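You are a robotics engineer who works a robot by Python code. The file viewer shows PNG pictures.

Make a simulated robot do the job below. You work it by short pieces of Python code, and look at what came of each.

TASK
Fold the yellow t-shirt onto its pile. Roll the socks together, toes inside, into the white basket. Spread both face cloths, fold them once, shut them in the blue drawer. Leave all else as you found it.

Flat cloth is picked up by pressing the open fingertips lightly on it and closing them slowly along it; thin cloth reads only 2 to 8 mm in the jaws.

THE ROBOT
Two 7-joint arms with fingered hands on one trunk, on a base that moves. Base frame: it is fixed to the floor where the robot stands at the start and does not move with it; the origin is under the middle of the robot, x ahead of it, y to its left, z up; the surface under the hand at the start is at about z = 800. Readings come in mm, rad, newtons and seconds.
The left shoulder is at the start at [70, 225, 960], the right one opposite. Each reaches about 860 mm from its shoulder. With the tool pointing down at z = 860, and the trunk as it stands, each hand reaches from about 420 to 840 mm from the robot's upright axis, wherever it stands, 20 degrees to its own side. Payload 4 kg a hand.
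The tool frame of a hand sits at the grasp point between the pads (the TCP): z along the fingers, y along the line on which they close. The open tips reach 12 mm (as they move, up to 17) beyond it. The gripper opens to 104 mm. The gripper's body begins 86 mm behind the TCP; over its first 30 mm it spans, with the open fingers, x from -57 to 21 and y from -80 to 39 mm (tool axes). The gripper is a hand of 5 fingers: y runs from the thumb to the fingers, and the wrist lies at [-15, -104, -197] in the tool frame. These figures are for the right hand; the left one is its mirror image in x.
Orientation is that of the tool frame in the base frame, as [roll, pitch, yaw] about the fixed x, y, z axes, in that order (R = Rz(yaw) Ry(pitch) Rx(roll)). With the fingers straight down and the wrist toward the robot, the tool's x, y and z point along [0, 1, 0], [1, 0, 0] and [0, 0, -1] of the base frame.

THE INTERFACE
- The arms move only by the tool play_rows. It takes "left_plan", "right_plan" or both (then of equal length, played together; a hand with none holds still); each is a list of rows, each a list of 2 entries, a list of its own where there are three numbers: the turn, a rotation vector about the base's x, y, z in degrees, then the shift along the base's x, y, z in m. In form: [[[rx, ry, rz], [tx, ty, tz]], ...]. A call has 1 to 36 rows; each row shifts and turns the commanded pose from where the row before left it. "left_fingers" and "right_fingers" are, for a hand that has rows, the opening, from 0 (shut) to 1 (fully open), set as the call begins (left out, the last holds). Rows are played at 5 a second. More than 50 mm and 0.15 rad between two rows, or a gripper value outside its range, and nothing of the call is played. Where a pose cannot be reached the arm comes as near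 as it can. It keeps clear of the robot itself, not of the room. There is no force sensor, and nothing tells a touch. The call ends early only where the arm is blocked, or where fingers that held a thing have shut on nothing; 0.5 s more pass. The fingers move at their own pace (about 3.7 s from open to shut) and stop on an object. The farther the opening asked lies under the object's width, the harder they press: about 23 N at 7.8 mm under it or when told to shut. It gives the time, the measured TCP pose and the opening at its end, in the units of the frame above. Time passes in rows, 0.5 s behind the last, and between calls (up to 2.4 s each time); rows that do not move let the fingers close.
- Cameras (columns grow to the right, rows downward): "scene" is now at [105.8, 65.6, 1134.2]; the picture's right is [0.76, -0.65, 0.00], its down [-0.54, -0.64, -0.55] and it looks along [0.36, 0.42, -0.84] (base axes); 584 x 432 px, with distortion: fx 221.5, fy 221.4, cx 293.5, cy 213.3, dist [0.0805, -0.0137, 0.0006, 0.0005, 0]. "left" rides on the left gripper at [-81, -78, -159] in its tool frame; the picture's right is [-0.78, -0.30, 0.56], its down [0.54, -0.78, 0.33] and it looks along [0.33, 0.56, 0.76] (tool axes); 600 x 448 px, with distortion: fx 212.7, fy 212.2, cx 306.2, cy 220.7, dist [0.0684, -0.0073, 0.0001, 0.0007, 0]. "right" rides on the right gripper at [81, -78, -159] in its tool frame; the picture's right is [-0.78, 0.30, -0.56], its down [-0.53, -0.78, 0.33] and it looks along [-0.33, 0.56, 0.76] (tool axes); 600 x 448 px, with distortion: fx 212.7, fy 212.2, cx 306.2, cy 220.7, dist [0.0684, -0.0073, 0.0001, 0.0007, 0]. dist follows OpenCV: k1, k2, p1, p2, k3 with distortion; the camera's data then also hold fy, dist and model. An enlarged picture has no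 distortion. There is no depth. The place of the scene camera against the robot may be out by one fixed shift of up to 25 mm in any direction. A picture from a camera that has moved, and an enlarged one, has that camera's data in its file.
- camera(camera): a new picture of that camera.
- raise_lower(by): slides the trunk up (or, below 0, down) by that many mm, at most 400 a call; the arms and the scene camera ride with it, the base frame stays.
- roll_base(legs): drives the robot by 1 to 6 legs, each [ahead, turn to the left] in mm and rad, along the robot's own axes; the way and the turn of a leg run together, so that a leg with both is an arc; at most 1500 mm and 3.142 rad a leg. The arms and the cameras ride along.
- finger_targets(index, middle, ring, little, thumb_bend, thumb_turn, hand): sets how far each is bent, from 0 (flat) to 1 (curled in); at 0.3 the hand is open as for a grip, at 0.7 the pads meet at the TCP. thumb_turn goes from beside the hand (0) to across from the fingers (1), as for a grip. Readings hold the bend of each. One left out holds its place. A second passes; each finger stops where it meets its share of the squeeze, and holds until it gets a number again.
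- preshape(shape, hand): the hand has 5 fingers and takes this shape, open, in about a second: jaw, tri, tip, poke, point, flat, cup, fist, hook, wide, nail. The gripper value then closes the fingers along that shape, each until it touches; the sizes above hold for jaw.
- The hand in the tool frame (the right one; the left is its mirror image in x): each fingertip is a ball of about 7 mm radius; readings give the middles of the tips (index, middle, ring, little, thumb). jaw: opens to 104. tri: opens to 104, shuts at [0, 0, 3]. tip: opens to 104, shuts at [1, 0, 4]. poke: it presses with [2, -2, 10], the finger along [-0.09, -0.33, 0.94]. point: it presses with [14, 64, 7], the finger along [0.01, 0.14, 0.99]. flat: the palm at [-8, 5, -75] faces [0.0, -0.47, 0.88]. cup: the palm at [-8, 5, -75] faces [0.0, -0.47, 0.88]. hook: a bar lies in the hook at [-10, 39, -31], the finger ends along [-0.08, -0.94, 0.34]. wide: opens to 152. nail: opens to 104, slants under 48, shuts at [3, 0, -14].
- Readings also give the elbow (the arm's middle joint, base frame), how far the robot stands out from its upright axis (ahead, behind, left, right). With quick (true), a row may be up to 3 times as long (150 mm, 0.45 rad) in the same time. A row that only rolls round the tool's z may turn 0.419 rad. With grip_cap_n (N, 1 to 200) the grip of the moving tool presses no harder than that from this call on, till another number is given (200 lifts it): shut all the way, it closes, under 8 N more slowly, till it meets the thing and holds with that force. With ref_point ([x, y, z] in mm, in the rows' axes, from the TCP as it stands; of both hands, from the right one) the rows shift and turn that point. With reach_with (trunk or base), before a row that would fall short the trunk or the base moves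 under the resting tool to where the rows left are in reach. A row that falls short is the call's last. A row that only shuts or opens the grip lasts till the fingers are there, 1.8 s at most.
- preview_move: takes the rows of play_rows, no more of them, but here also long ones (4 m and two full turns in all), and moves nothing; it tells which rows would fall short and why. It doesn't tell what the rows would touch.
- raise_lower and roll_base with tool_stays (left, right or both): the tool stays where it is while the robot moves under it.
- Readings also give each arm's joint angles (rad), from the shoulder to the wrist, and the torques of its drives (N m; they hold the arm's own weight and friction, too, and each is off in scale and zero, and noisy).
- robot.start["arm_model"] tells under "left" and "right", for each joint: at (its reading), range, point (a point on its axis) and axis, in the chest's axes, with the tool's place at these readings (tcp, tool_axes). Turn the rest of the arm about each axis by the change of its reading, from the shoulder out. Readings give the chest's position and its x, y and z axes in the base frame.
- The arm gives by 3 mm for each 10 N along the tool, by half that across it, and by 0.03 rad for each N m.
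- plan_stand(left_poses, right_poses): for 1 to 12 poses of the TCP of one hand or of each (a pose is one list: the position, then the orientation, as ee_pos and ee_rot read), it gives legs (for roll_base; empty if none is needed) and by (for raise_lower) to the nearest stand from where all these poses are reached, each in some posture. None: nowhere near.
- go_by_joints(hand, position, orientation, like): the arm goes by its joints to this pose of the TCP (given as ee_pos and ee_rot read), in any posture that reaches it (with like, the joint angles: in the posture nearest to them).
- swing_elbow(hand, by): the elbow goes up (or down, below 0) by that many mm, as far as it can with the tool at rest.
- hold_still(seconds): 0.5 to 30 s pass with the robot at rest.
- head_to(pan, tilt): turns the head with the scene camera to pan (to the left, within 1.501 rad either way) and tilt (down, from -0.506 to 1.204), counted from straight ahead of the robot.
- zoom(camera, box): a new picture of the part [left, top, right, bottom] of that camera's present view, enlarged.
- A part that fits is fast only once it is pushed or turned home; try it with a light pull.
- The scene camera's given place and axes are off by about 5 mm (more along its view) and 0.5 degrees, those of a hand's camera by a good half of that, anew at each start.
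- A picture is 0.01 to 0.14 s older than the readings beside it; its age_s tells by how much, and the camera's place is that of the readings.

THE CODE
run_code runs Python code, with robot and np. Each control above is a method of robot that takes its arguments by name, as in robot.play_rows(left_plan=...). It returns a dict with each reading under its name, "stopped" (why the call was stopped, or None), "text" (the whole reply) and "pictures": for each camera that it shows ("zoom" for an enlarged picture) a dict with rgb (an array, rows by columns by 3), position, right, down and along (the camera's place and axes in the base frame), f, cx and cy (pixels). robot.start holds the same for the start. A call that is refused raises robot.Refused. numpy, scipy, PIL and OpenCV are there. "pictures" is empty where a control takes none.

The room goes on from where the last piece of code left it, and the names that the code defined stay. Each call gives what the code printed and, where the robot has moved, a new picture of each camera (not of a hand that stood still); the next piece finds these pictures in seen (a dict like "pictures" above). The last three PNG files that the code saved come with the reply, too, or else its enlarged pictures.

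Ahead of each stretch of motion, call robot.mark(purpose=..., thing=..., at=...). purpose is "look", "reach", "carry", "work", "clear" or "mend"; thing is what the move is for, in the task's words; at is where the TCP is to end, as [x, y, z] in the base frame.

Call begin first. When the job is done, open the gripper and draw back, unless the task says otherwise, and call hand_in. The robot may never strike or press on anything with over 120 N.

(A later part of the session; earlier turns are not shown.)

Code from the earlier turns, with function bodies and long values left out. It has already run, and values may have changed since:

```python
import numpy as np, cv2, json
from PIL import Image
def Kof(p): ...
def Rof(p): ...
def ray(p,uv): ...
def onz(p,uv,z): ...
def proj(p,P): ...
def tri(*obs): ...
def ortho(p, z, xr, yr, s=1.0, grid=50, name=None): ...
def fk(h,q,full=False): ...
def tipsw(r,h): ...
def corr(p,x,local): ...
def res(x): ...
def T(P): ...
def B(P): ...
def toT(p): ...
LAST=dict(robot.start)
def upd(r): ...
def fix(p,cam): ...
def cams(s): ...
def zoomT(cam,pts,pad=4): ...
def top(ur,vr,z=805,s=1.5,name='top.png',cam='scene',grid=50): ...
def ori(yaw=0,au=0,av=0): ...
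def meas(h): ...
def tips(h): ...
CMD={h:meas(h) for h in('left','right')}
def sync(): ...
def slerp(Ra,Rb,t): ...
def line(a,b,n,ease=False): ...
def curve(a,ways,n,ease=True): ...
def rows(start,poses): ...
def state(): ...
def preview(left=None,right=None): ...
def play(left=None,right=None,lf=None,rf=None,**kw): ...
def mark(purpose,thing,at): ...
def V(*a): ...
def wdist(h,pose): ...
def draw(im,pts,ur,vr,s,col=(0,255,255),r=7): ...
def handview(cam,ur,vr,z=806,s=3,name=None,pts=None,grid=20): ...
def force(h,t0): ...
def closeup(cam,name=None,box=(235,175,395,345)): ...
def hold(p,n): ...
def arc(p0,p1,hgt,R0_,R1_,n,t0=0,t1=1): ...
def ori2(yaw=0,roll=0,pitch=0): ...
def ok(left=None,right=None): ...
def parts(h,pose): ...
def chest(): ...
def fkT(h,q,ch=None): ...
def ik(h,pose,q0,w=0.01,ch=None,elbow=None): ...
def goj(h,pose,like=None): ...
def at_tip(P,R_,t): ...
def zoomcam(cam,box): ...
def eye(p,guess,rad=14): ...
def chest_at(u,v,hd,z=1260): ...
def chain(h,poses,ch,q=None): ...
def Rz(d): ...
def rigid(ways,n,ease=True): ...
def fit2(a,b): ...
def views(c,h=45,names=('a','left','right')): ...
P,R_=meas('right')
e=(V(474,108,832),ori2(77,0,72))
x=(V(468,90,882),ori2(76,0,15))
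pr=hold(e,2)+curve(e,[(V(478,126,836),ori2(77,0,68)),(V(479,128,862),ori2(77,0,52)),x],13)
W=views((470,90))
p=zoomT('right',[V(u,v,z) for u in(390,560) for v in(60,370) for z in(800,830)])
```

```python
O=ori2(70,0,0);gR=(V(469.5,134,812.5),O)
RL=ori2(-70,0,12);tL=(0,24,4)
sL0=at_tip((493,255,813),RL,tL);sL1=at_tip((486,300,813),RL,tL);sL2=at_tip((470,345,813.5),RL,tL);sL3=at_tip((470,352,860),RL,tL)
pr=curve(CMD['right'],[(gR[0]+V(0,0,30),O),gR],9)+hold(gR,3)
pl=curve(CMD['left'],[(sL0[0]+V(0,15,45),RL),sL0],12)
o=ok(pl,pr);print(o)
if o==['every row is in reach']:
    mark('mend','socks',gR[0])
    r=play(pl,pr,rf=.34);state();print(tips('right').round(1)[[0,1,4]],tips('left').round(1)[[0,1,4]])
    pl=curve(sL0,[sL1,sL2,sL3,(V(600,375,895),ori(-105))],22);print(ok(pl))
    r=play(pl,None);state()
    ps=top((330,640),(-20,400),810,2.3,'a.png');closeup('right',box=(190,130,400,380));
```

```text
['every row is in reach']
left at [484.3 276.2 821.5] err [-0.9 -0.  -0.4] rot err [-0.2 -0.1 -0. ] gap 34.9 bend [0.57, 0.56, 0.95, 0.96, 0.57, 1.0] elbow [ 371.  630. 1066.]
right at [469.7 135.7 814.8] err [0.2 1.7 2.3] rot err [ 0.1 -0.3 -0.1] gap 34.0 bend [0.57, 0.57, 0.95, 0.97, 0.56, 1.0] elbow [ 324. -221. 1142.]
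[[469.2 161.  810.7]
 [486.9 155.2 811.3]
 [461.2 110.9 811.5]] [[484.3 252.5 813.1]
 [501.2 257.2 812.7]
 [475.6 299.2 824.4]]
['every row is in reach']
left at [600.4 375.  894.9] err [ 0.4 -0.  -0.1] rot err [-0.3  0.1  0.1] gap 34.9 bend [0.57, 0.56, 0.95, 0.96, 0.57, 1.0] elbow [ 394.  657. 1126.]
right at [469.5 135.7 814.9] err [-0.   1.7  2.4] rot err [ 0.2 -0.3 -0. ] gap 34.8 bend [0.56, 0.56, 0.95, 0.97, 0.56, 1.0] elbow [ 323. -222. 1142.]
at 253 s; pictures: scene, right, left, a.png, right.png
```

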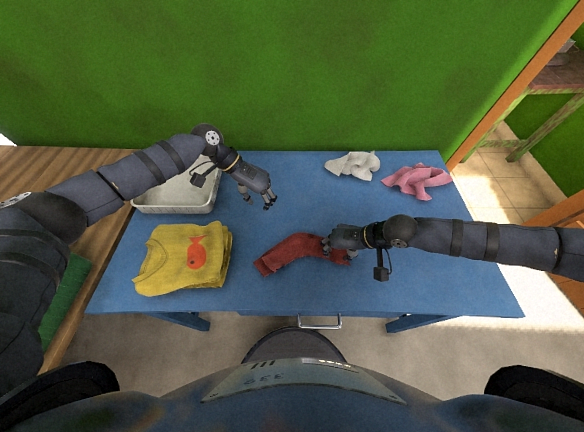

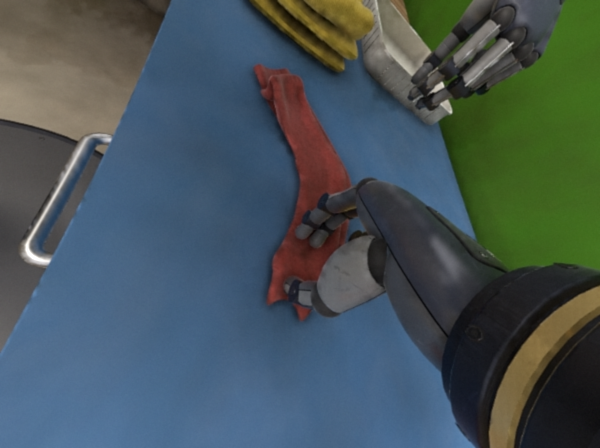

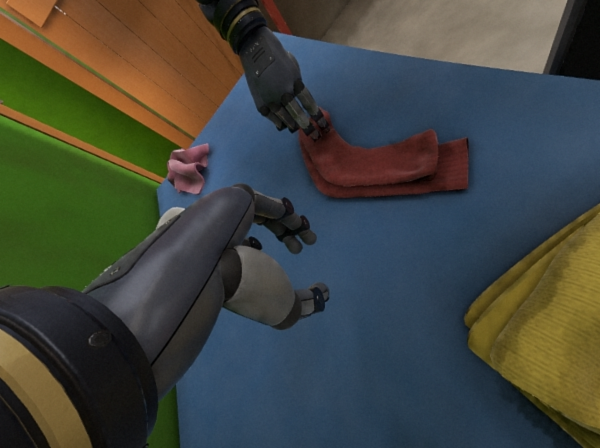

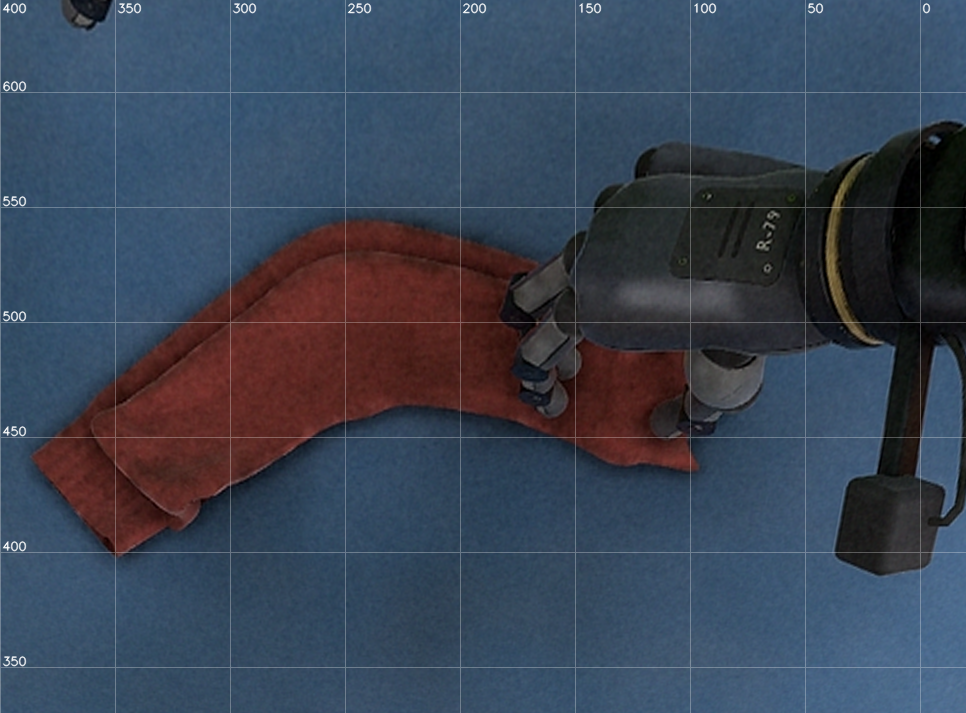

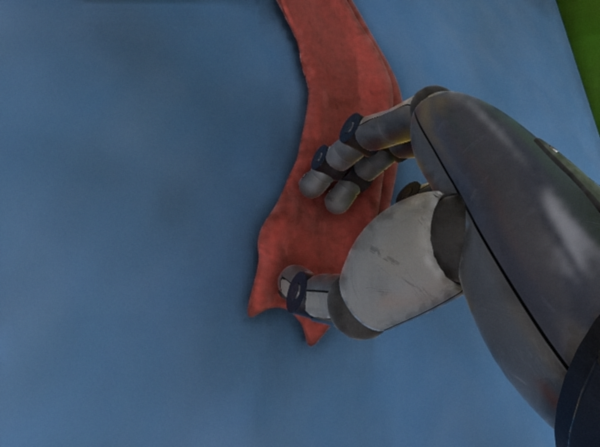

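```python
g2=(gR[0]+V(5.5,15,0),O)
mark('work','socks',V(485,175,838))
r=play(None,line(gR,g2,6)+hold(g2,3),rf=0,grip_cap_n=15);state();print(tips('right').round(1)[[0,1,4]])
e=(V(483,166,836),ori2(76,0,48))
r=play(None,curve(g2,[(V(477,152,825),ori2(72,0,15)),e],9));state()
W=views((480,160))
```

```text
left at [599.7 375.  894.9] err [-0.3  0.  -0.1] rot err [-0.2  0.1  0.1] gap 34.9 bend [0.57, 0.56, 0.95, 0.96, 0.57, 1.0] elbow [ 394.  657. 1127.]
right at [475.6 150.7 815.3] err [0.6 1.7 2.8] rot err [-0.  -0.3 -0.1] gap 0.0 bend [0.7, 0.7, 0.97, 0.98, 0.7, 1.0] elbow [ 336. -211. 1139.]
[[468.  157.5 811.7]
 [484.3 152.8 810.5]
 [472.  139.7 812. ]]
left at [600.1 375.  894.7] err [ 0.1 -0.  -0.3] rot err [-0.3  0.1  0.1] gap 34.9 bend [0.57, 0.56, 0.95, 0.96, 0.57, 1.0] elbow [ 394.  657. 1126.]
right at [483.5 167.5 836.9] err [0.5 1.5 0.9] rot err [-0.  -0.2 -0.2] gap 0.0 bend [0.7, 0.7, 1.0, 1.0, 0.7, 1.0] elbow [ 453.  -46. 1155.]
at 257 s; pictures: scene, right, a.png, left.png, right.png
```

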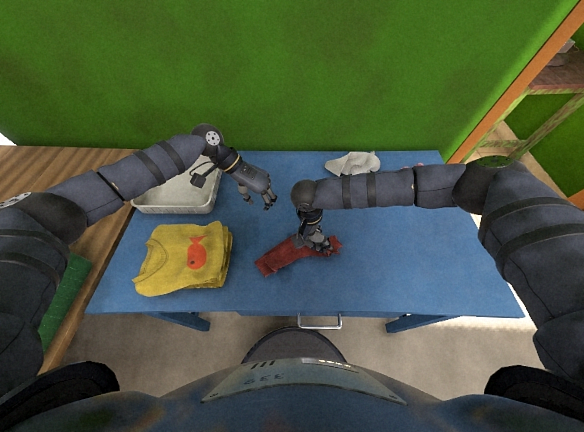

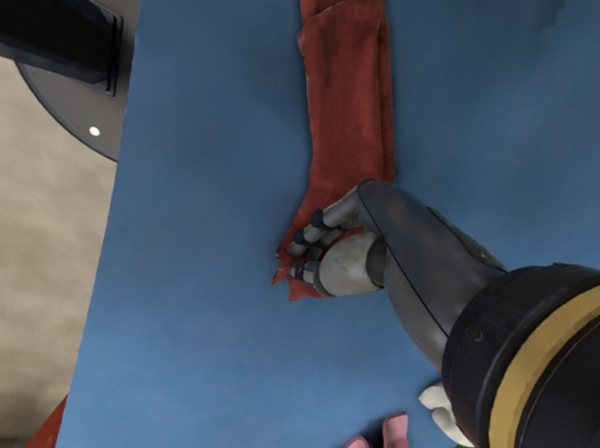

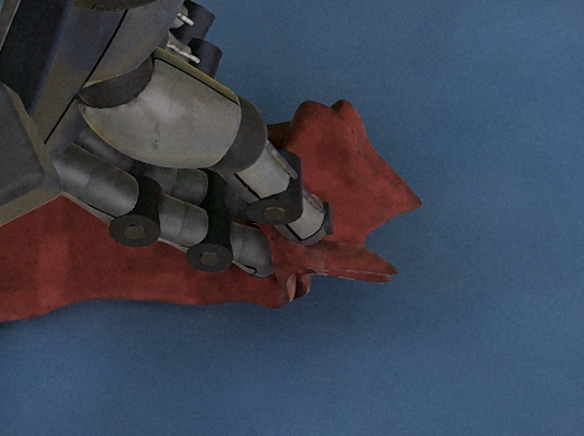

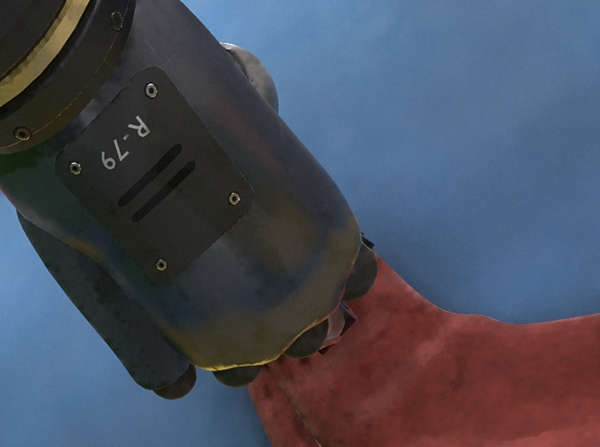

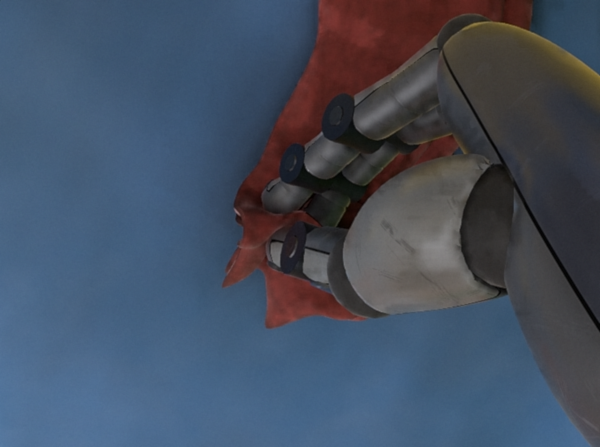

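```python
e=(V(495,212,841),ori2(80,0,76))
pr=curve(CMD['right'],[(V(488,186,844),ori2(78,0,68)),e],8)
o=ok(None,pr);print(o,parts('right',e))
r=play(None,pr);state()
W=views((485,195),h=50)
```

```text
['right hand would fall short: row 7, 8 (row 7: the arm would meet the other arm; short by 4.0 mm and 0.017 rad; the last pose is in reach with the trunk moved by -50.0 mm;'] {'cam': array([439., 359., 955.]), 'wrist': array([ 545.,  407., 1032.])}
left at [600.1 375.  894.7] err [ 0.1 -0.  -0.3] rot err [-0.2  0.1  0.1] gap 34.9 bend [0.57, 0.56, 0.95, 0.96, 0.57, 1.0] elbow [ 394.  657. 1126.]
right at [491.3 199.4 843.3] err [ -3.7 -12.6   2.3] rot err [ 3.8 -0.7 -0.9] gap 0.0 bend [0.71, 0.7, 1.0, 1.0, 0.7, 1.0] elbow [ 453.   83. 1139.]
at 259 s; pictures: scene, right, a.png, left.png, right.png
```

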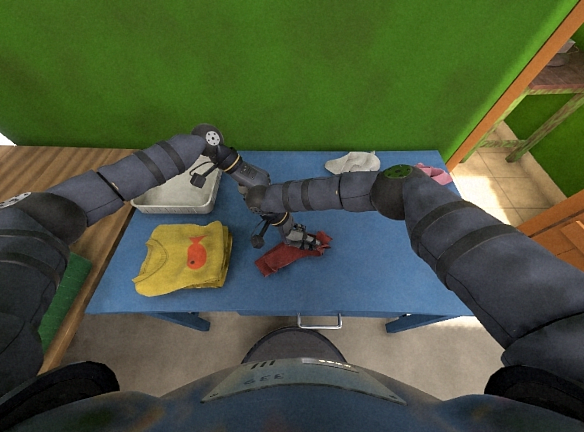

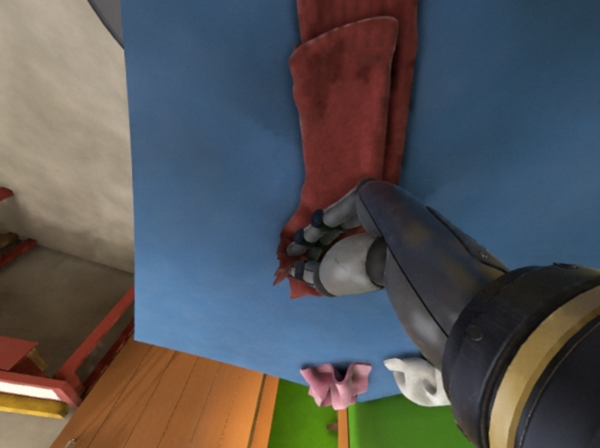

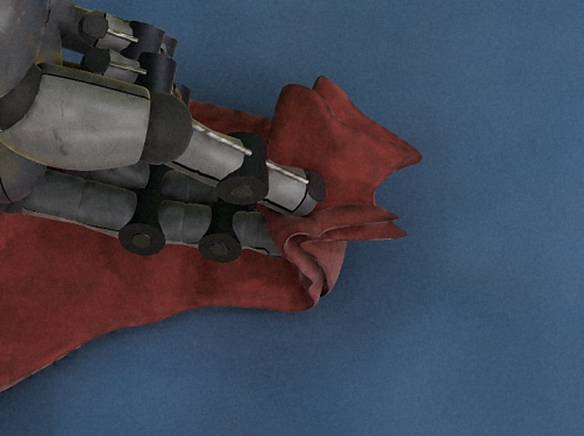

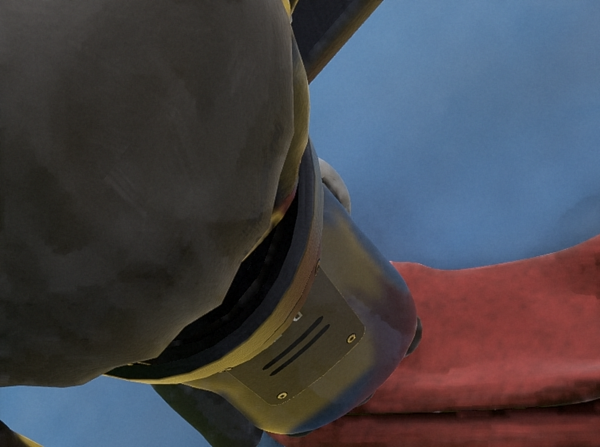

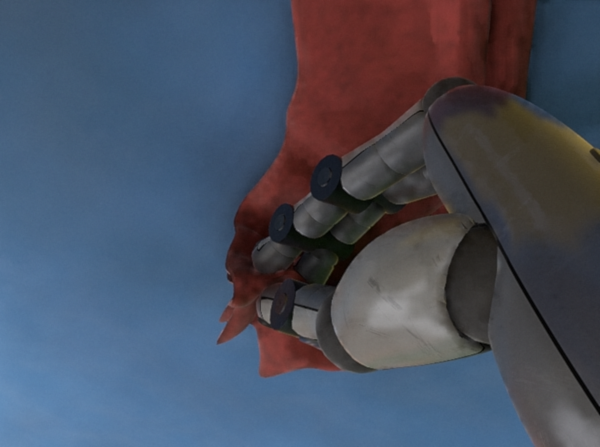

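```python
def go(left=None,right=None,**kw):
    o=ok(left,right)
    if o!=['every row is in reach']: print(o);raise RuntimeError('not in reach')
    return play(left,right,**kw)
sync()
e=(V(496,214,834),ori2(80,0,68))
pl=line(CMD['left'],(V(640,440,935),ori(-85)),8,True)
pr=hold(CMD['right'],3)+line(CMD['right'],e,5,True)
r=go(pl,pr);state()
x=(V(482,165,895),ori2(78,0,12))
pr=line(e,(e[0]+V(1,3,6),e[1]),3)+curve((e[0]+V(1,3,6),e[1]),[(V(500,232,852),ori2(80,0,60)),(V(498,225,885),ori2(80,0,42)),x],13)
mark('clear','socks',x[0])
r=go(None,pr,rf=.16);state()
W=views((485,185),h=50)
```

```text
left at [639.7 440.5 934.6] err [-0.3  0.5 -0.4] rot err [-0.  -0.1 -0.1] gap 34.9 bend [0.57, 0.56, 0.95, 0.96, 0.57, 1.0] elbow [ 374.  696. 1149.]
right at [496.  214.9 833.9] err [-0.   0.9 -0.1] rot err [-0.2  0.2  0. ] gap 0.0 bend [0.71, 0.7, 1.0, 1.0, 0.7, 1.0] elbow [ 440.   78. 1110.]
left at [639.4 439.9 934.5] err [-0.6 -0.1 -0.5] rot err [-0.  -0.1 -0.1] gap 34.9 bend [0.57, 0.56, 0.95, 0.96, 0.57, 1.0] elbow [ 374.  696. 1149.]
right at [482.  164.8 895.2] err [-0.  -0.2  0.2] rot err [-0.4 -0.1 -0.1] gap 17.2 bend [0.64, 0.63, 0.95, 0.96, 0.63, 1.0] elbow [ 355. -179. 1112.]
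at 265 s; pictures: scene, right, left, a.png, left.png, right.png
```

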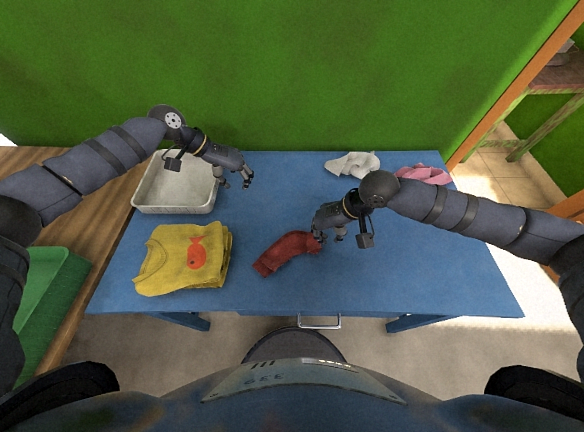

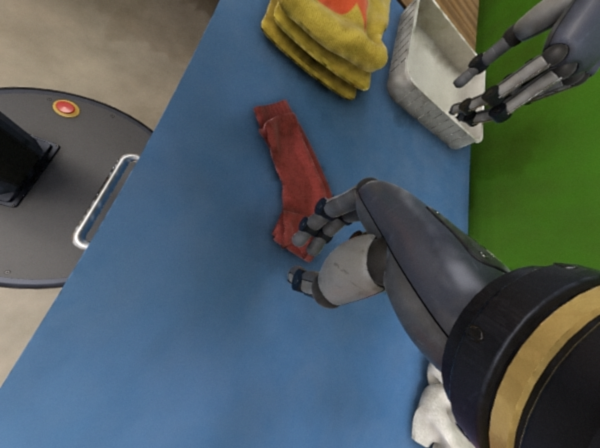

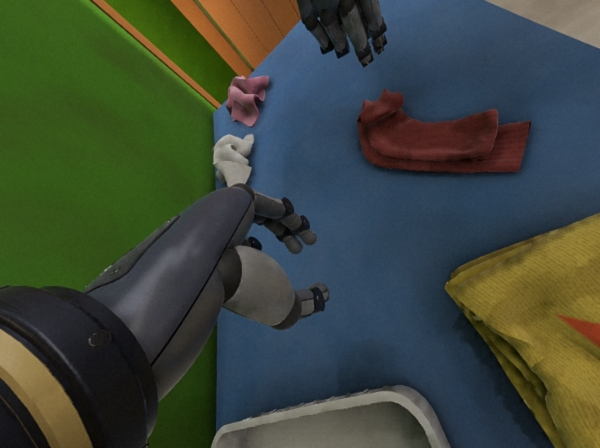

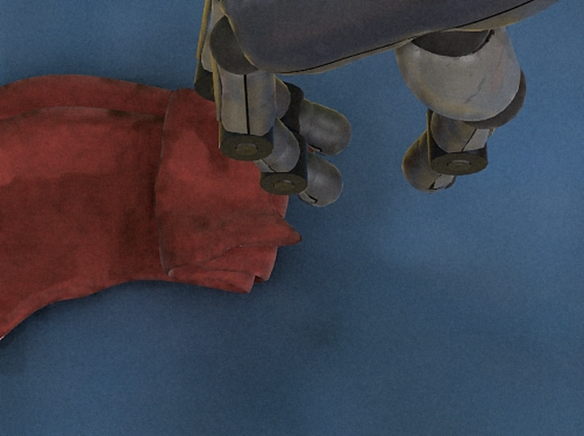

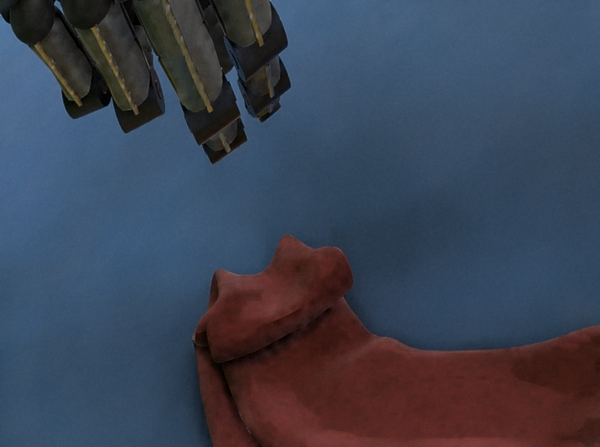

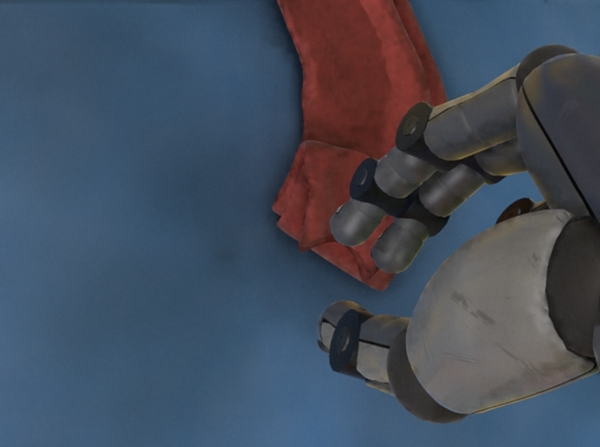

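```python
d=V(np.cos(np.radians(76)),np.sin(np.radians(76)),0)
RR=ori2(76,0,12);tR=(0,15.5,4)
a0=at_tip((491,200,823),RR,tR);a1=at_tip(V(491,200,818)-45*d,RR,tR);a2=at_tip(V(491,200,812.5)-85*d,RR,tR);a3=at_tip(V(491,200,812)-118*d,RR,tR);a4=at_tip(V(491,200,850)-150*d,RR,tR)
RL=ori2(-75,0,-22);tL=(0,-24,3)   # the left thumb is the lower digit here
RL=ori2(-80,0,0);pinL=(V(487,300,813.5),RL)
pl=curve(CMD['left'],[(V(500,320,870),RL),pinL],13)
pr=hold(CMD['right'],3)+curve(CMD['right'],[(a0[0]+V(0,0,25),RR),a0],10)
mark('mend','socks',a3[0])
r=go(pl,pr);state()
r=go(None,curve(a0,[a1,a2,a3,a4],20));state()
ps=top((330,640),(-20,400),810,2.3,'a.png');closeup('right',box=(190,100,400,350));
```

```text
left at [486.8 299.4 814.8] err [-0.2 -0.6  1.3] rot err [-0.  -0.  -0.1] gap 35.1 bend [0.57, 0.57, 0.95, 0.96, 0.57, 1.0] elbow [ 344.  675. 1077.]
right at [487.8 186.2 830.6] err [0.2 0.1 0.5] rot err [-0.5  0.2 -0.1] gap 17.2 bend [0.64, 0.64, 0.95, 0.96, 0.63, 1.0] elbow [ 354. -153. 1080.]
left at [486.5 299.2 815.2] err [-0.5 -0.8  1.7] rot err [-0.  -0.1 -0.1] gap 32.9 bend [0.56, 0.57, 0.95, 0.96, 0.59, 1.0] elbow [ 344.  675. 1077.]
right at [451.7  40.4 857.8] err [ 0.4 -0.2  0.7] rot err [-0.5  0.1 -0. ] gap 17.2 bend [0.64, 0.64, 0.95, 0.96, 0.63, 1.0] elbow [ 267. -257. 1153.]
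at 272 s; pictures: scene, right, left, a.png, right.png
```

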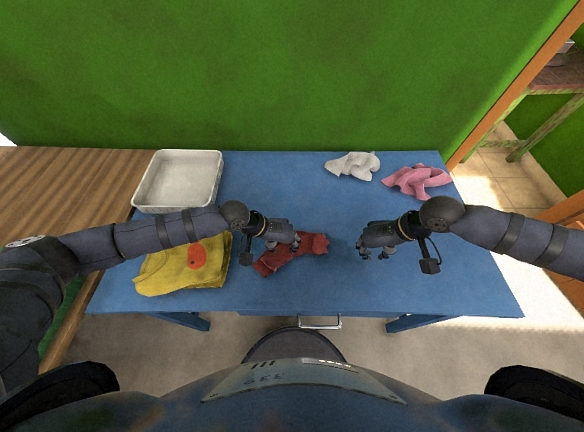

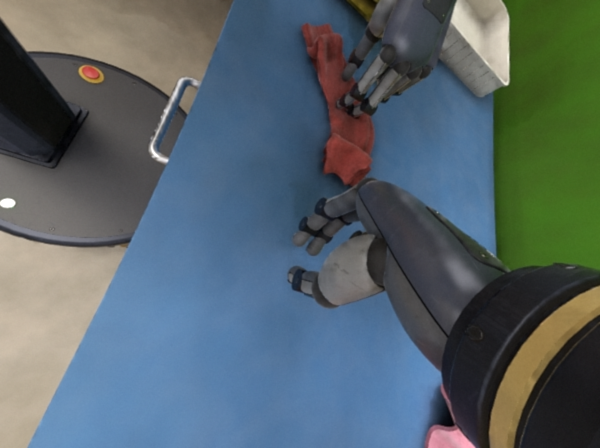

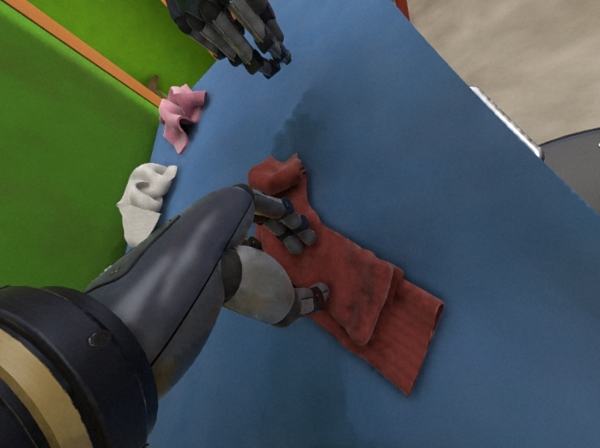

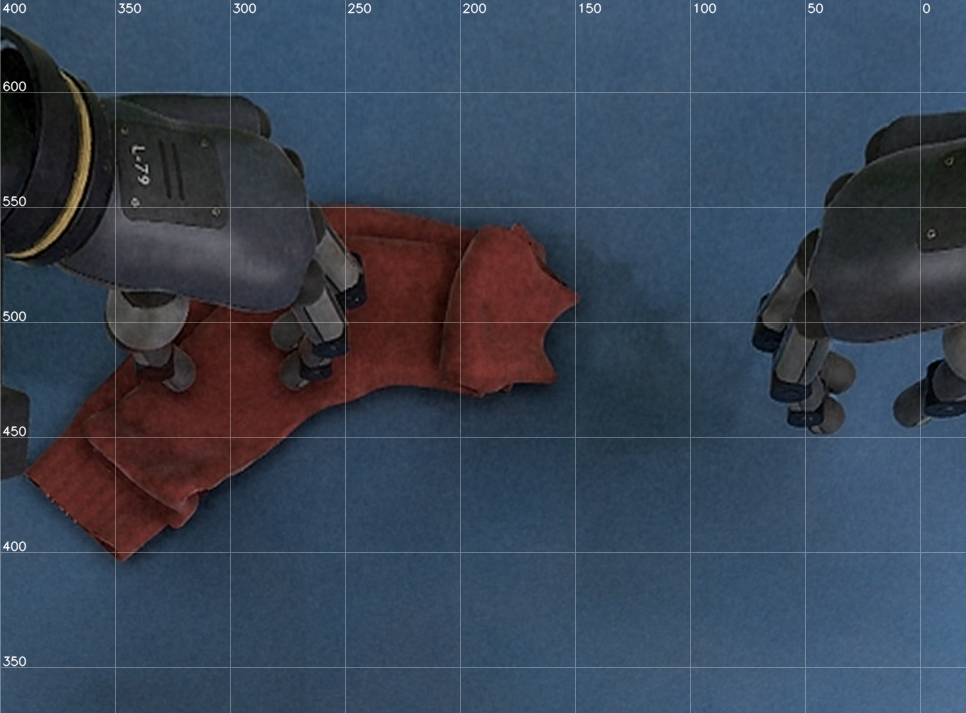

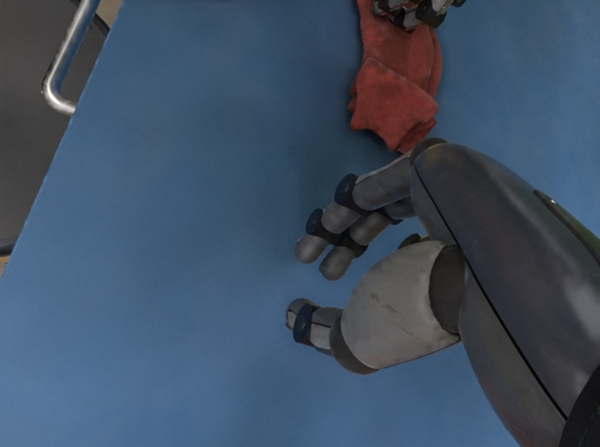

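```python
W=views((500,180),h=40)
print(W['scene']['position'].round(),W['left']['position'].round(),W['right']['position'].round())
```

```text
[ 206.  261. 1450.] [392. 360. 973.] [ 363.   17. 1031.]
at 272 s; pictures: a.png, left.png, right.png
```

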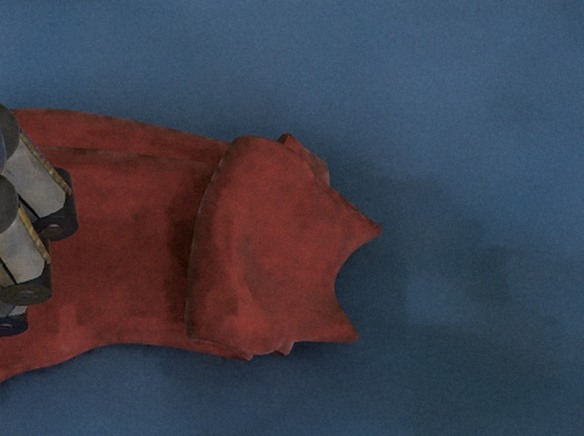

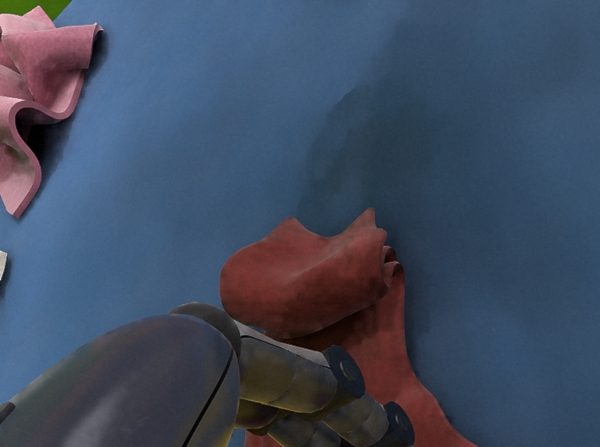

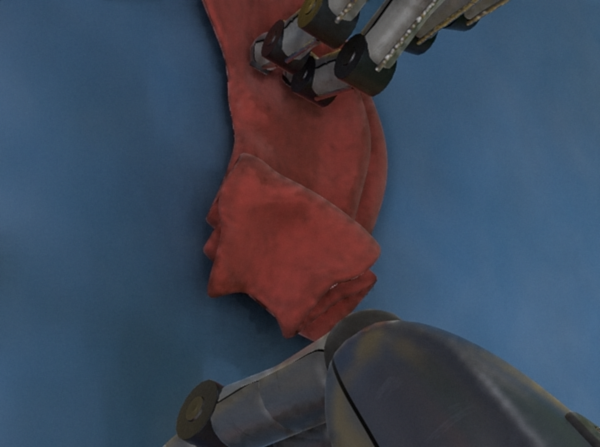

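```python
for n,a,b,c in(('horn near',(356,340),(373,208),(211,294)),('horn far',(382,232),(292,217),(286,337)),('front near',(188,338),None,(243,153)),('corner1',(290,353),(394,250),(204,252)),('corner2',(250,359),(403,268),(207,220)),('far top',(243,138),None,(381,252)),('far 2',(287,134),None,(377,275))):
    obs=[(W[k],uv) for k,uv in(('scene',a),('left',b),('right',c)) if uv]
    print(n,*tri(*obs))
```

```text
horn near [477.5 159.4 809. ] [3.1, 1.6, 1.8]
horn far [507.4 150.8 819.9] [3.0, 2.4, 0.8]
front near [469.5 209.  825.5] [1.7, 1.7]
corner1 [475.  178.7 802.9] [2.7, 1.9, 1.1]
corner2 [472.2 190.8 804.7] [2.6, 1.7, 1.2]
far top [528.2 191.  838.4] [2.0, 2.0]
far 2 [526.9 178.6 841.2] [0.8, 0.8]
at 272 s; pictures: none, as the robot has not moved
```

```python
d=V(np.cos(np.radians(80)),np.sin(np.radians(80)),0);s0=V(498,188,0)
pts=[at_tip(s0-k*d+V(0,0,z),RR,tR) for k,z in((0,819),(12,814),(26,810.5),(60,810),(92,810),(120,845))]
pr=curve(CMD['right'],[(pts[0][0]+V(-3,-20,42),RR),(pts[0][0]+V(0,0,20),RR),pts[0]],11)+curve(pts[0],pts[1:],20)
mark('mend','socks',pts[-2][0])
r=go(None,pr);state()
ps=top((330,640),(-20,400),810,2.3,'a.png');closeup('right',box=(190,100,400,350));p=zoomT('left',[V(u,v,z) for u in(430,550) for v in(70,230) for z in(800,830)]);Image.fromarray(p['rgb']).save('left.png')
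```

```text
left at [486.5 298.9 814.9] err [-0.5 -1.1  1.4] rot err [-0.  -0.1 -0.1] gap 35.1 bend [0.57, 0.57, 0.95, 0.96, 0.57, 1.0] elbow [ 344.  674. 1077.]
right at [473.7  56.7 852.2] err [0.  0.8 0.1] rot err [-0.4 -0.  -0.1] gap 16.3 bend [0.63, 0.64, 0.95, 0.96, 0.64, 1.0] elbow [ 287. -242. 1139.]
at 279 s; pictures: scene, right, a.png, right.png, left.png
```

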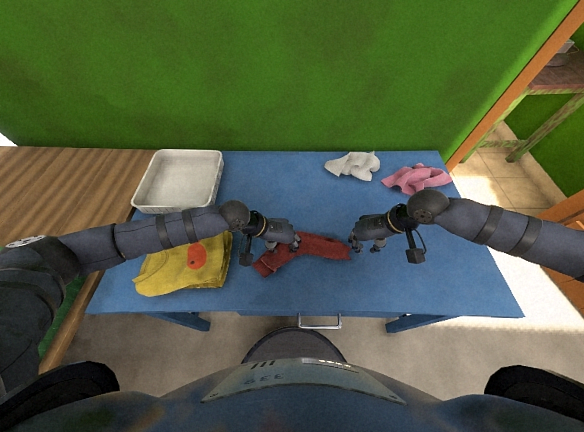

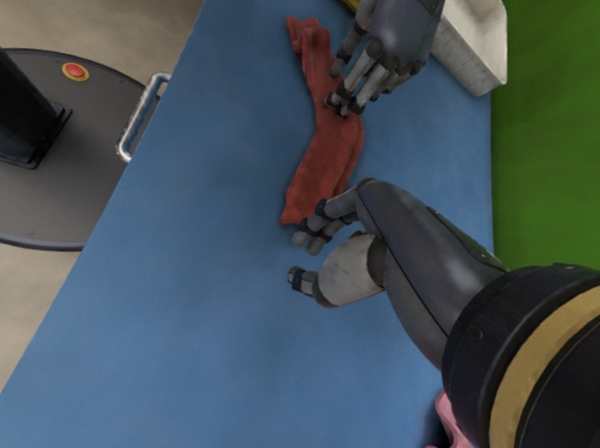

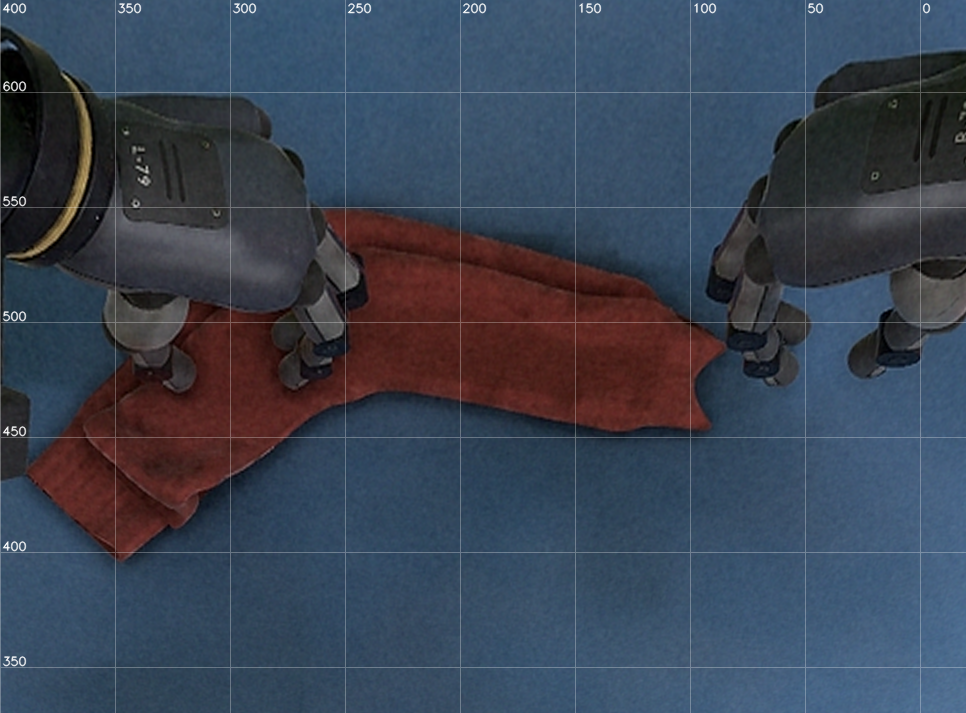

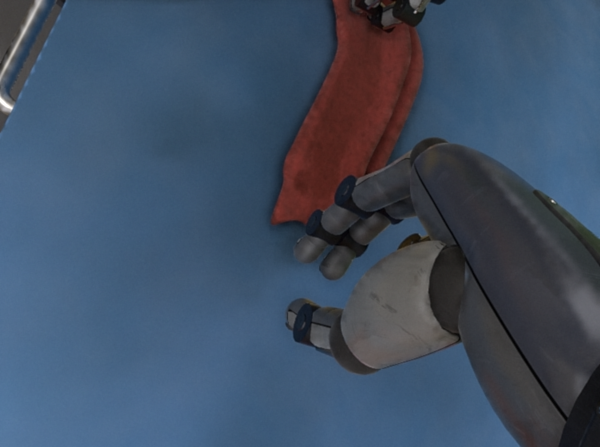

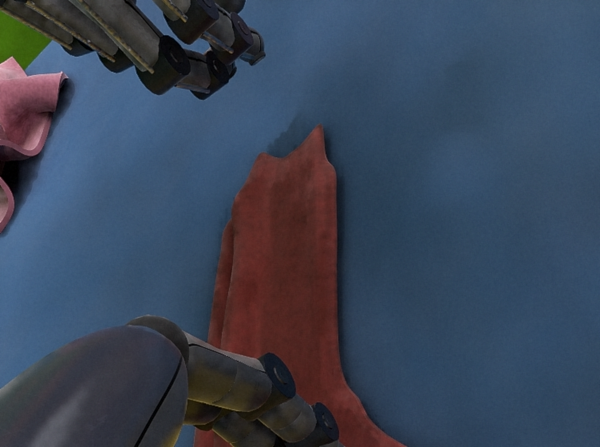

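```python
state()
```

```text
left at [486.5 298.9 814.9] err [-0.5 -1.1  1.4] rot err [-0.  -0.1 -0.1] gap 35.1 bend [0.57, 0.57, 0.95, 0.96, 0.57, 1.0] elbow [ 344.  674. 1077.]
right at [473.7  56.7 852.2] err [0.  0.8 0.1] rot err [-0.4 -0.  -0.1] gap 16.3 bend [0.63, 0.64, 0.95, 0.96, 0.64, 1.0] elbow [ 287. -242. 1139.]
at 279 s; pictures: none, as the robot has not moved
```

```python
p=robot.camera(camera='scene')['pictures']['scene'];Image.fromarray(p['rgb']).resize((1168,864),Image.LANCZOS).save('a.png')
top((380,620),(20,420),z=806,s=3,name='top.png',grid=20)
p=robot.camera(camera='right')['pictures']['right'];Image.fromarray(p['rgb']).resize((1200,896),Image.LANCZOS).save('right.png')
print(robot.start['text'][:3000])
```

```text
clock: 0.0
left_ee_pos: [392.4, 468.9, 837.6]
left_ee_rot: [3.14, -0.002, 1.573]
left_finger_gap: 103.6
left_shape: jaw
left_bend: [0.3, 0.3, 0.3, 0.3, 0.3, 0.97]
left_fingertips: [[-6.2, 58.2, 2.7], [11.3, 58.9, 3.9], [28.3, 60.0, 0.1], [42.5, 57.3, -18.6], [0.6, -58.6, 2.4]]
left_joint angles: [0.99, 1.972, -0.902, 2.129, 1.646, -0.934, 0.288]
left_joint torques: [2.71, 7.05, 7.63, -2.59, -0.01, 0.85, -0.01]
left_elbow: [-19.0, 535.0, 1033.0]
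right_ee_pos: [437.6, 53.8, 854.6]
right_ee_rot: [3.142, 0.0, 1.571]
right_finger_gap: 103.6
right_shape: jaw
right_bend: [0.3, 0.3, 0.3, 0.3, 0.3, 0.97]
right_fingertips: [[6.1, 57.8, 3.0], [-11.5, 59.5, 4.7], [-28.0, 59.5, 0.0], [-43.3, 57.2, -18.3], [-0.3, -58.5, 1.7]]
right_joint angles: [1.859, 0.19, -1.527, 1.984, -1.904, 1.688, -1.375]
right_joint torques: [18.57, 1.64, 8.66, -1.11, -0.56, 0.14, -0.06]
right_elbow: [384.0, -268.0, 1054.0]
trunk travel left (down, up): [-455.0, 485.0]
robot x, y, heading: [-0.4, 0.6, 0.001]
stands out: [510.0, 270.0, 600.0, 330.0]
chest position: [0.1, 0.3, 959.9]
chest axes: [[1.0, 0.0, -0.0001], [0.0, 1.0, -0.0002], [0.0001, 0.0002, 1.0]]
head pan, tilt: [0.866, 0.991]
at 279 s; pictures: a.png, top.png, right.png
```

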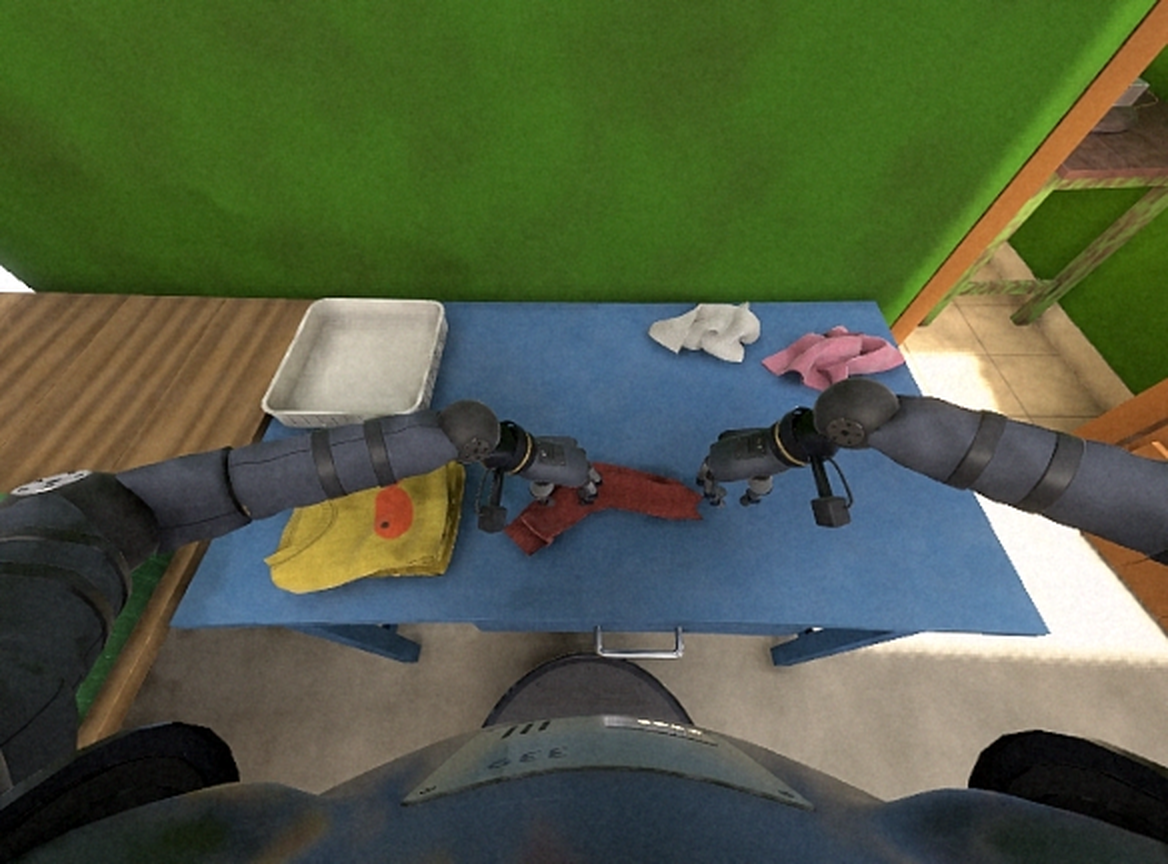

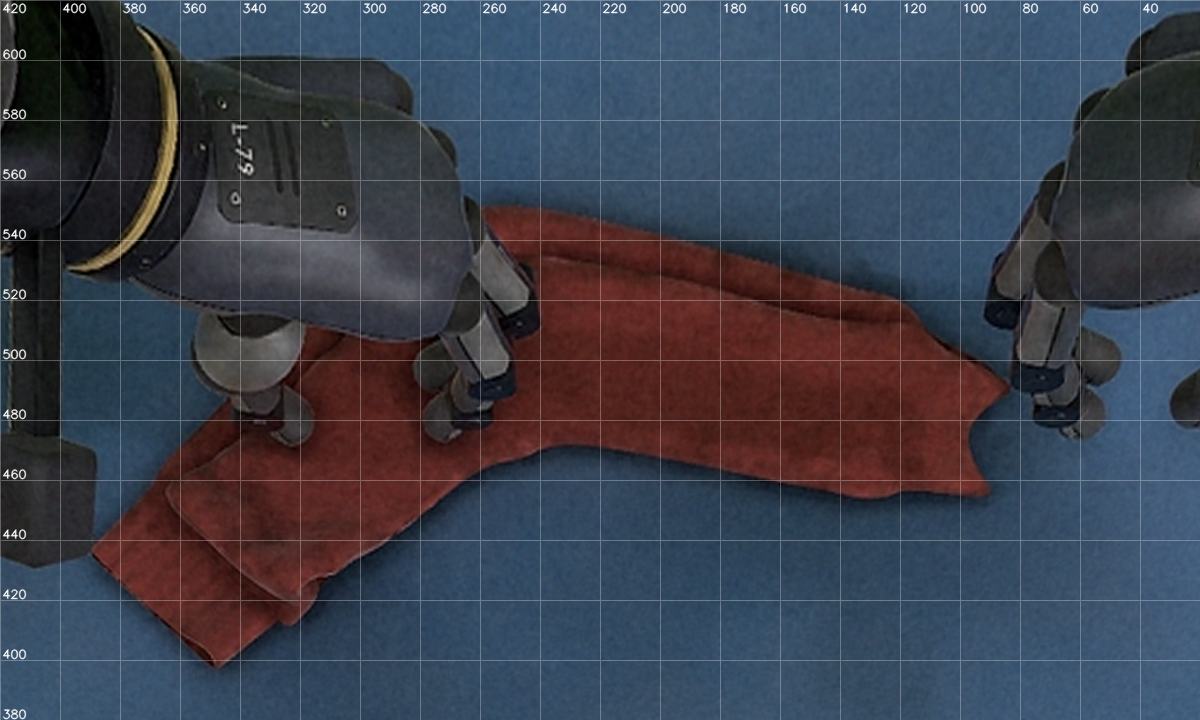

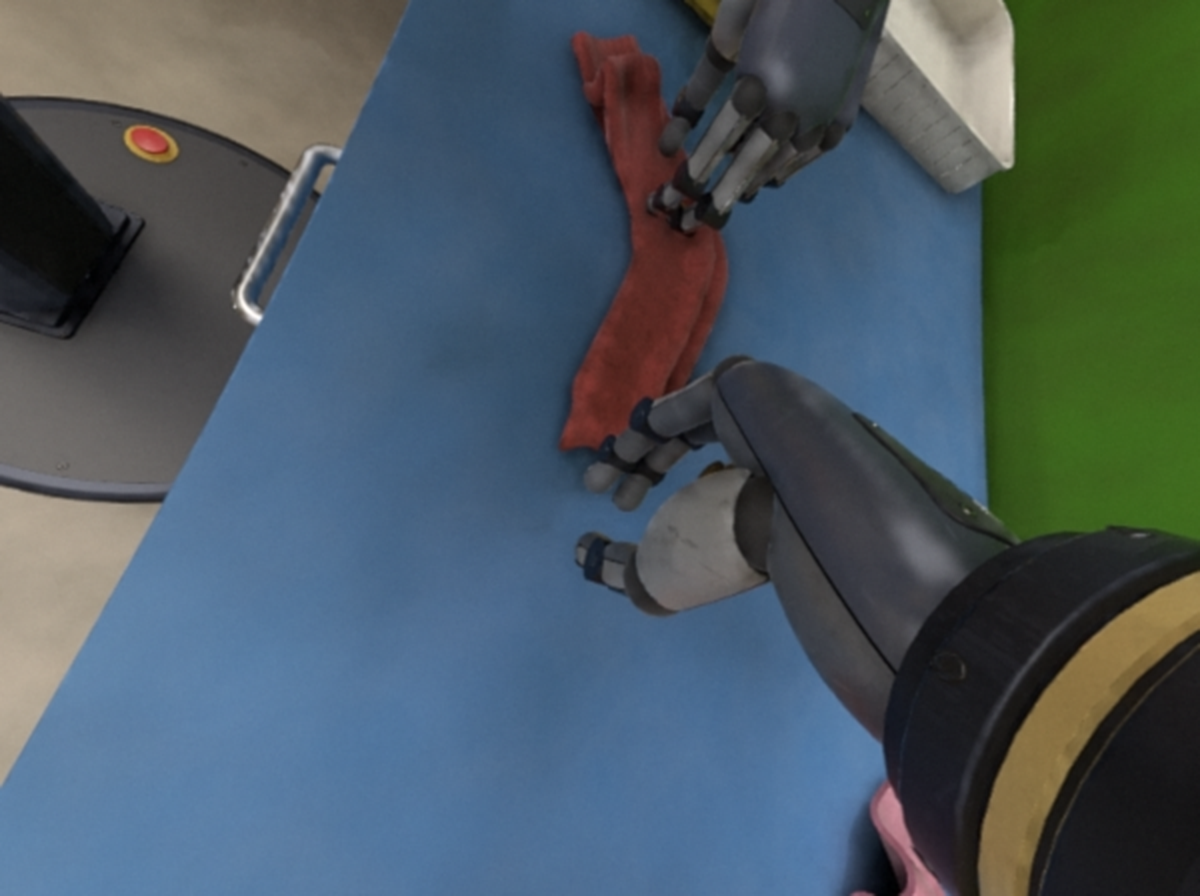

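```python
ch=chest()
print(ch)
q=np.array(LAST['left_joint angles'])
q=chain('left',[(V(484,130,812),ori(-99))],ch,q)
for yaw in(-70,-45,-20,0):
  for P in [(450,350),(480,300)]:
    d=V(np.cos(np.radians(yaw)),np.sin(np.radians(yaw)),0)
    E=V(*P,828)
    print('yaw',yaw,P)
    chain('left',[(E+d*150+V(0,0,250),ori2(yaw,0,-10)),(E+d*40+V(0,0,100),ori2(yaw,0,20)),(E,ori2(yaw,0,45)),(E,ori2(yaw,0,68))],ch,q)
```

```text
(array([  77.89565515,  257.49896487, 1261.4       ]), array([[ 9.99990162e-01, -5.06115107e-03, -1.31416870e-04],
       [ 5.06115107e-03,  9.99990162e-01, -5.22456346e-05],
       [ 2.00000000e-04,  1.00000000e-04,  1.00000000e+00]]))
l [484. 130. 812.] [ 0.89  0.16 -1.47  1.41  1.27 -0.9  -0.62] 0.0 elbow [ 404.  517. 1057.]
yaw -70 (450, 350)
l [ 501.  209. 1078.] [ 1.09  0.49 -1.07  2.11  1.13 -1.19  0.23] 0.0 elbow [ 416.  624. 1132.]
l [464. 312. 928.] [ 1.02  0.57 -1.33  2.05  1.08 -1.42  0.17] 0.0 elbow [ 393.  646. 1114.]
l [450. 350. 828.] [ 0.97  0.39 -1.55  1.73  1.01 -1.6   0.14] 0.0 elbow [ 405.  590. 1086.]
l [450. 350. 828.] [ 1.    0.13 -1.64  1.37  1.08 -1.87  0.1 ] 0.0 elbow [ 423.  506. 1081.]
yaw -70 (480, 300)
l [ 531.  159. 1078.] [ 1.13  0.33 -1.11  1.92  1.1  -1.18  0.2 ] 0.0 elbow [ 438.  573. 1135.]
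l [494. 262. 928.] [ 1.07  0.4  -1.35  1.87  1.08 -1.41  0.16] 0.0 elbow [ 421.  596. 1116.]
l [480. 300. 828.] [ 1.02  0.22 -1.56  1.52  1.05 -1.58  0.1 ] 0.0 elbow [ 425.  536. 1091.]
l [480. 300. 828.] [ 1.03 -0.06 -1.65  1.08  1.11 -1.84  0.01] 0.0 elbow [ 428.  443. 1092.]
yaw -45 (450, 350)
l [ 556.  244. 1078.] [ 0.98  0.45 -0.94  2.12  0.8  -1.4   0.53] 0.0 elbow [ 405.  614. 1102.]
l [478. 322. 928.] [ 0.84  0.54 -1.13  2.06  0.88 -1.59  0.49] 0.0 elbow [ 370.  639. 1074.]
l [450. 350. 828.] [ 0.8   0.4  -1.29  1.69  0.93 -1.72  0.4 ] 0.0 elbow [ 374.  595. 1049.]
l [450. 350. 828.] [ 0.87  0.16 -1.35  1.26  1.04 -1.96  0.3 ] 0.0 elbow [ 400.  518. 1052.]
yaw -45 (480, 300)
l [ 586.  194. 1078.] [ 1.03  0.3  -0.99  1.93  0.75 -1.38  0.51] 0.0 elbow [ 427.  566. 1107.]
l [508. 272. 928.] [ 0.91  0.38 -1.16  1.88  0.87 -1.59  0.49] 0.0 elbow [ 398.  589. 1075.]
l [480. 300. 828.] [ 0.86  0.23 -1.3   1.49  0.93 -1.7   0.37] 0.0 elbow [ 396.  541. 1053.]
l [480. 300. 828.] [ 0.92 -0.04 -1.35  0.97  1.02 -1.92  0.21] 0.0 elbow [ 412.  453. 1067.]
yaw -20 (450, 350)
l [ 591.  299. 1078.] [ 0.89  0.42 -0.83  2.14  0.51 -1.65  0.75] 0.0 elbow [ 393.  604. 1077.]
l [488. 336. 928.] [ 0.67  0.48 -0.93  2.08  0.68 -1.78  0.77] 0.0 elbow [ 342.  622. 1034.]
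l [450. 350. 828.] [ 0.61  0.38 -1.01  1.7   0.8  -1.83  0.65] 0.0 elbow [ 334.  591. 1012.]
l [450. 350. 828.] [ 0.74  0.21 -1.07  1.25  1.   -2.    0.55] 0.0 elbow [ 374.  536. 1028.]
yaw -20 (480, 300)
l [ 621.  249. 1078.] [ 0.96  0.28 -0.9   1.96  0.46 -1.62  0.76] 0.0 elbow [ 417.  559. 1087.]
l [518. 286. 928.] [ 0.75  0.33 -0.99  1.91  0.64 -1.78  0.77] 0.0 elbow [ 372.  573. 1037.]
l [480. 300. 828.] [ 0.69  0.22 -1.04  1.5   0.78 -1.81  0.64] 0.0 elbow [ 362.  540. 1017.]
l [480. 300. 828.] [ 0.81  0.01 -1.03  0.98  0.91 -1.98  0.47] 0.0 elbow [ 392.  472. 1040.]
yaw 0 (450, 350)
l [ 600.  350. 1078.] [ 0.82  0.39 -0.76  2.16  0.3  -1.87  0.89] 0.0 elbow [ 384.  595. 1061.]
l [490. 350. 928.] [ 0.54  0.4  -0.78  2.1   0.49 -1.95  0.95] 0.0 elbow [ 316.  599. 1003.]
l [450. 350. 828.] [ 0.45  0.33 -0.77  1.73  0.66 -1.91  0.84] 0.0 elbow [297. 577. 983.]
l [450. 350. 828.] [ 0.63  0.26 -0.86  1.31  0.99 -2.    0.78] 0.0 elbow [ 347.  554. 1009.]
yaw 0 (480, 300)
l [ 630.  300. 1078.] [ 0.92  0.26 -0.86  1.98  0.26 -1.83  0.93] 0.0 elbow [ 410.  556. 1076.]
l [520. 300. 928.] [ 0.64  0.27 -0.86  1.93  0.46 -1.93  0.97] 0.0 elbow [ 350.  556. 1011.]
l [480. 300. 828.] [ 0.55  0.19 -0.83  1.55  0.64 -1.88  0.85] 0.0 elbow [330. 533. 991.]
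l [480. 300. 828.] [ 0.69  0.07 -0.8   1.08  0.86 -2.    0.71] 0.0 elbow [ 368.  491. 1017.]
at 279 s; pictures: none, as the robot has not moved
```

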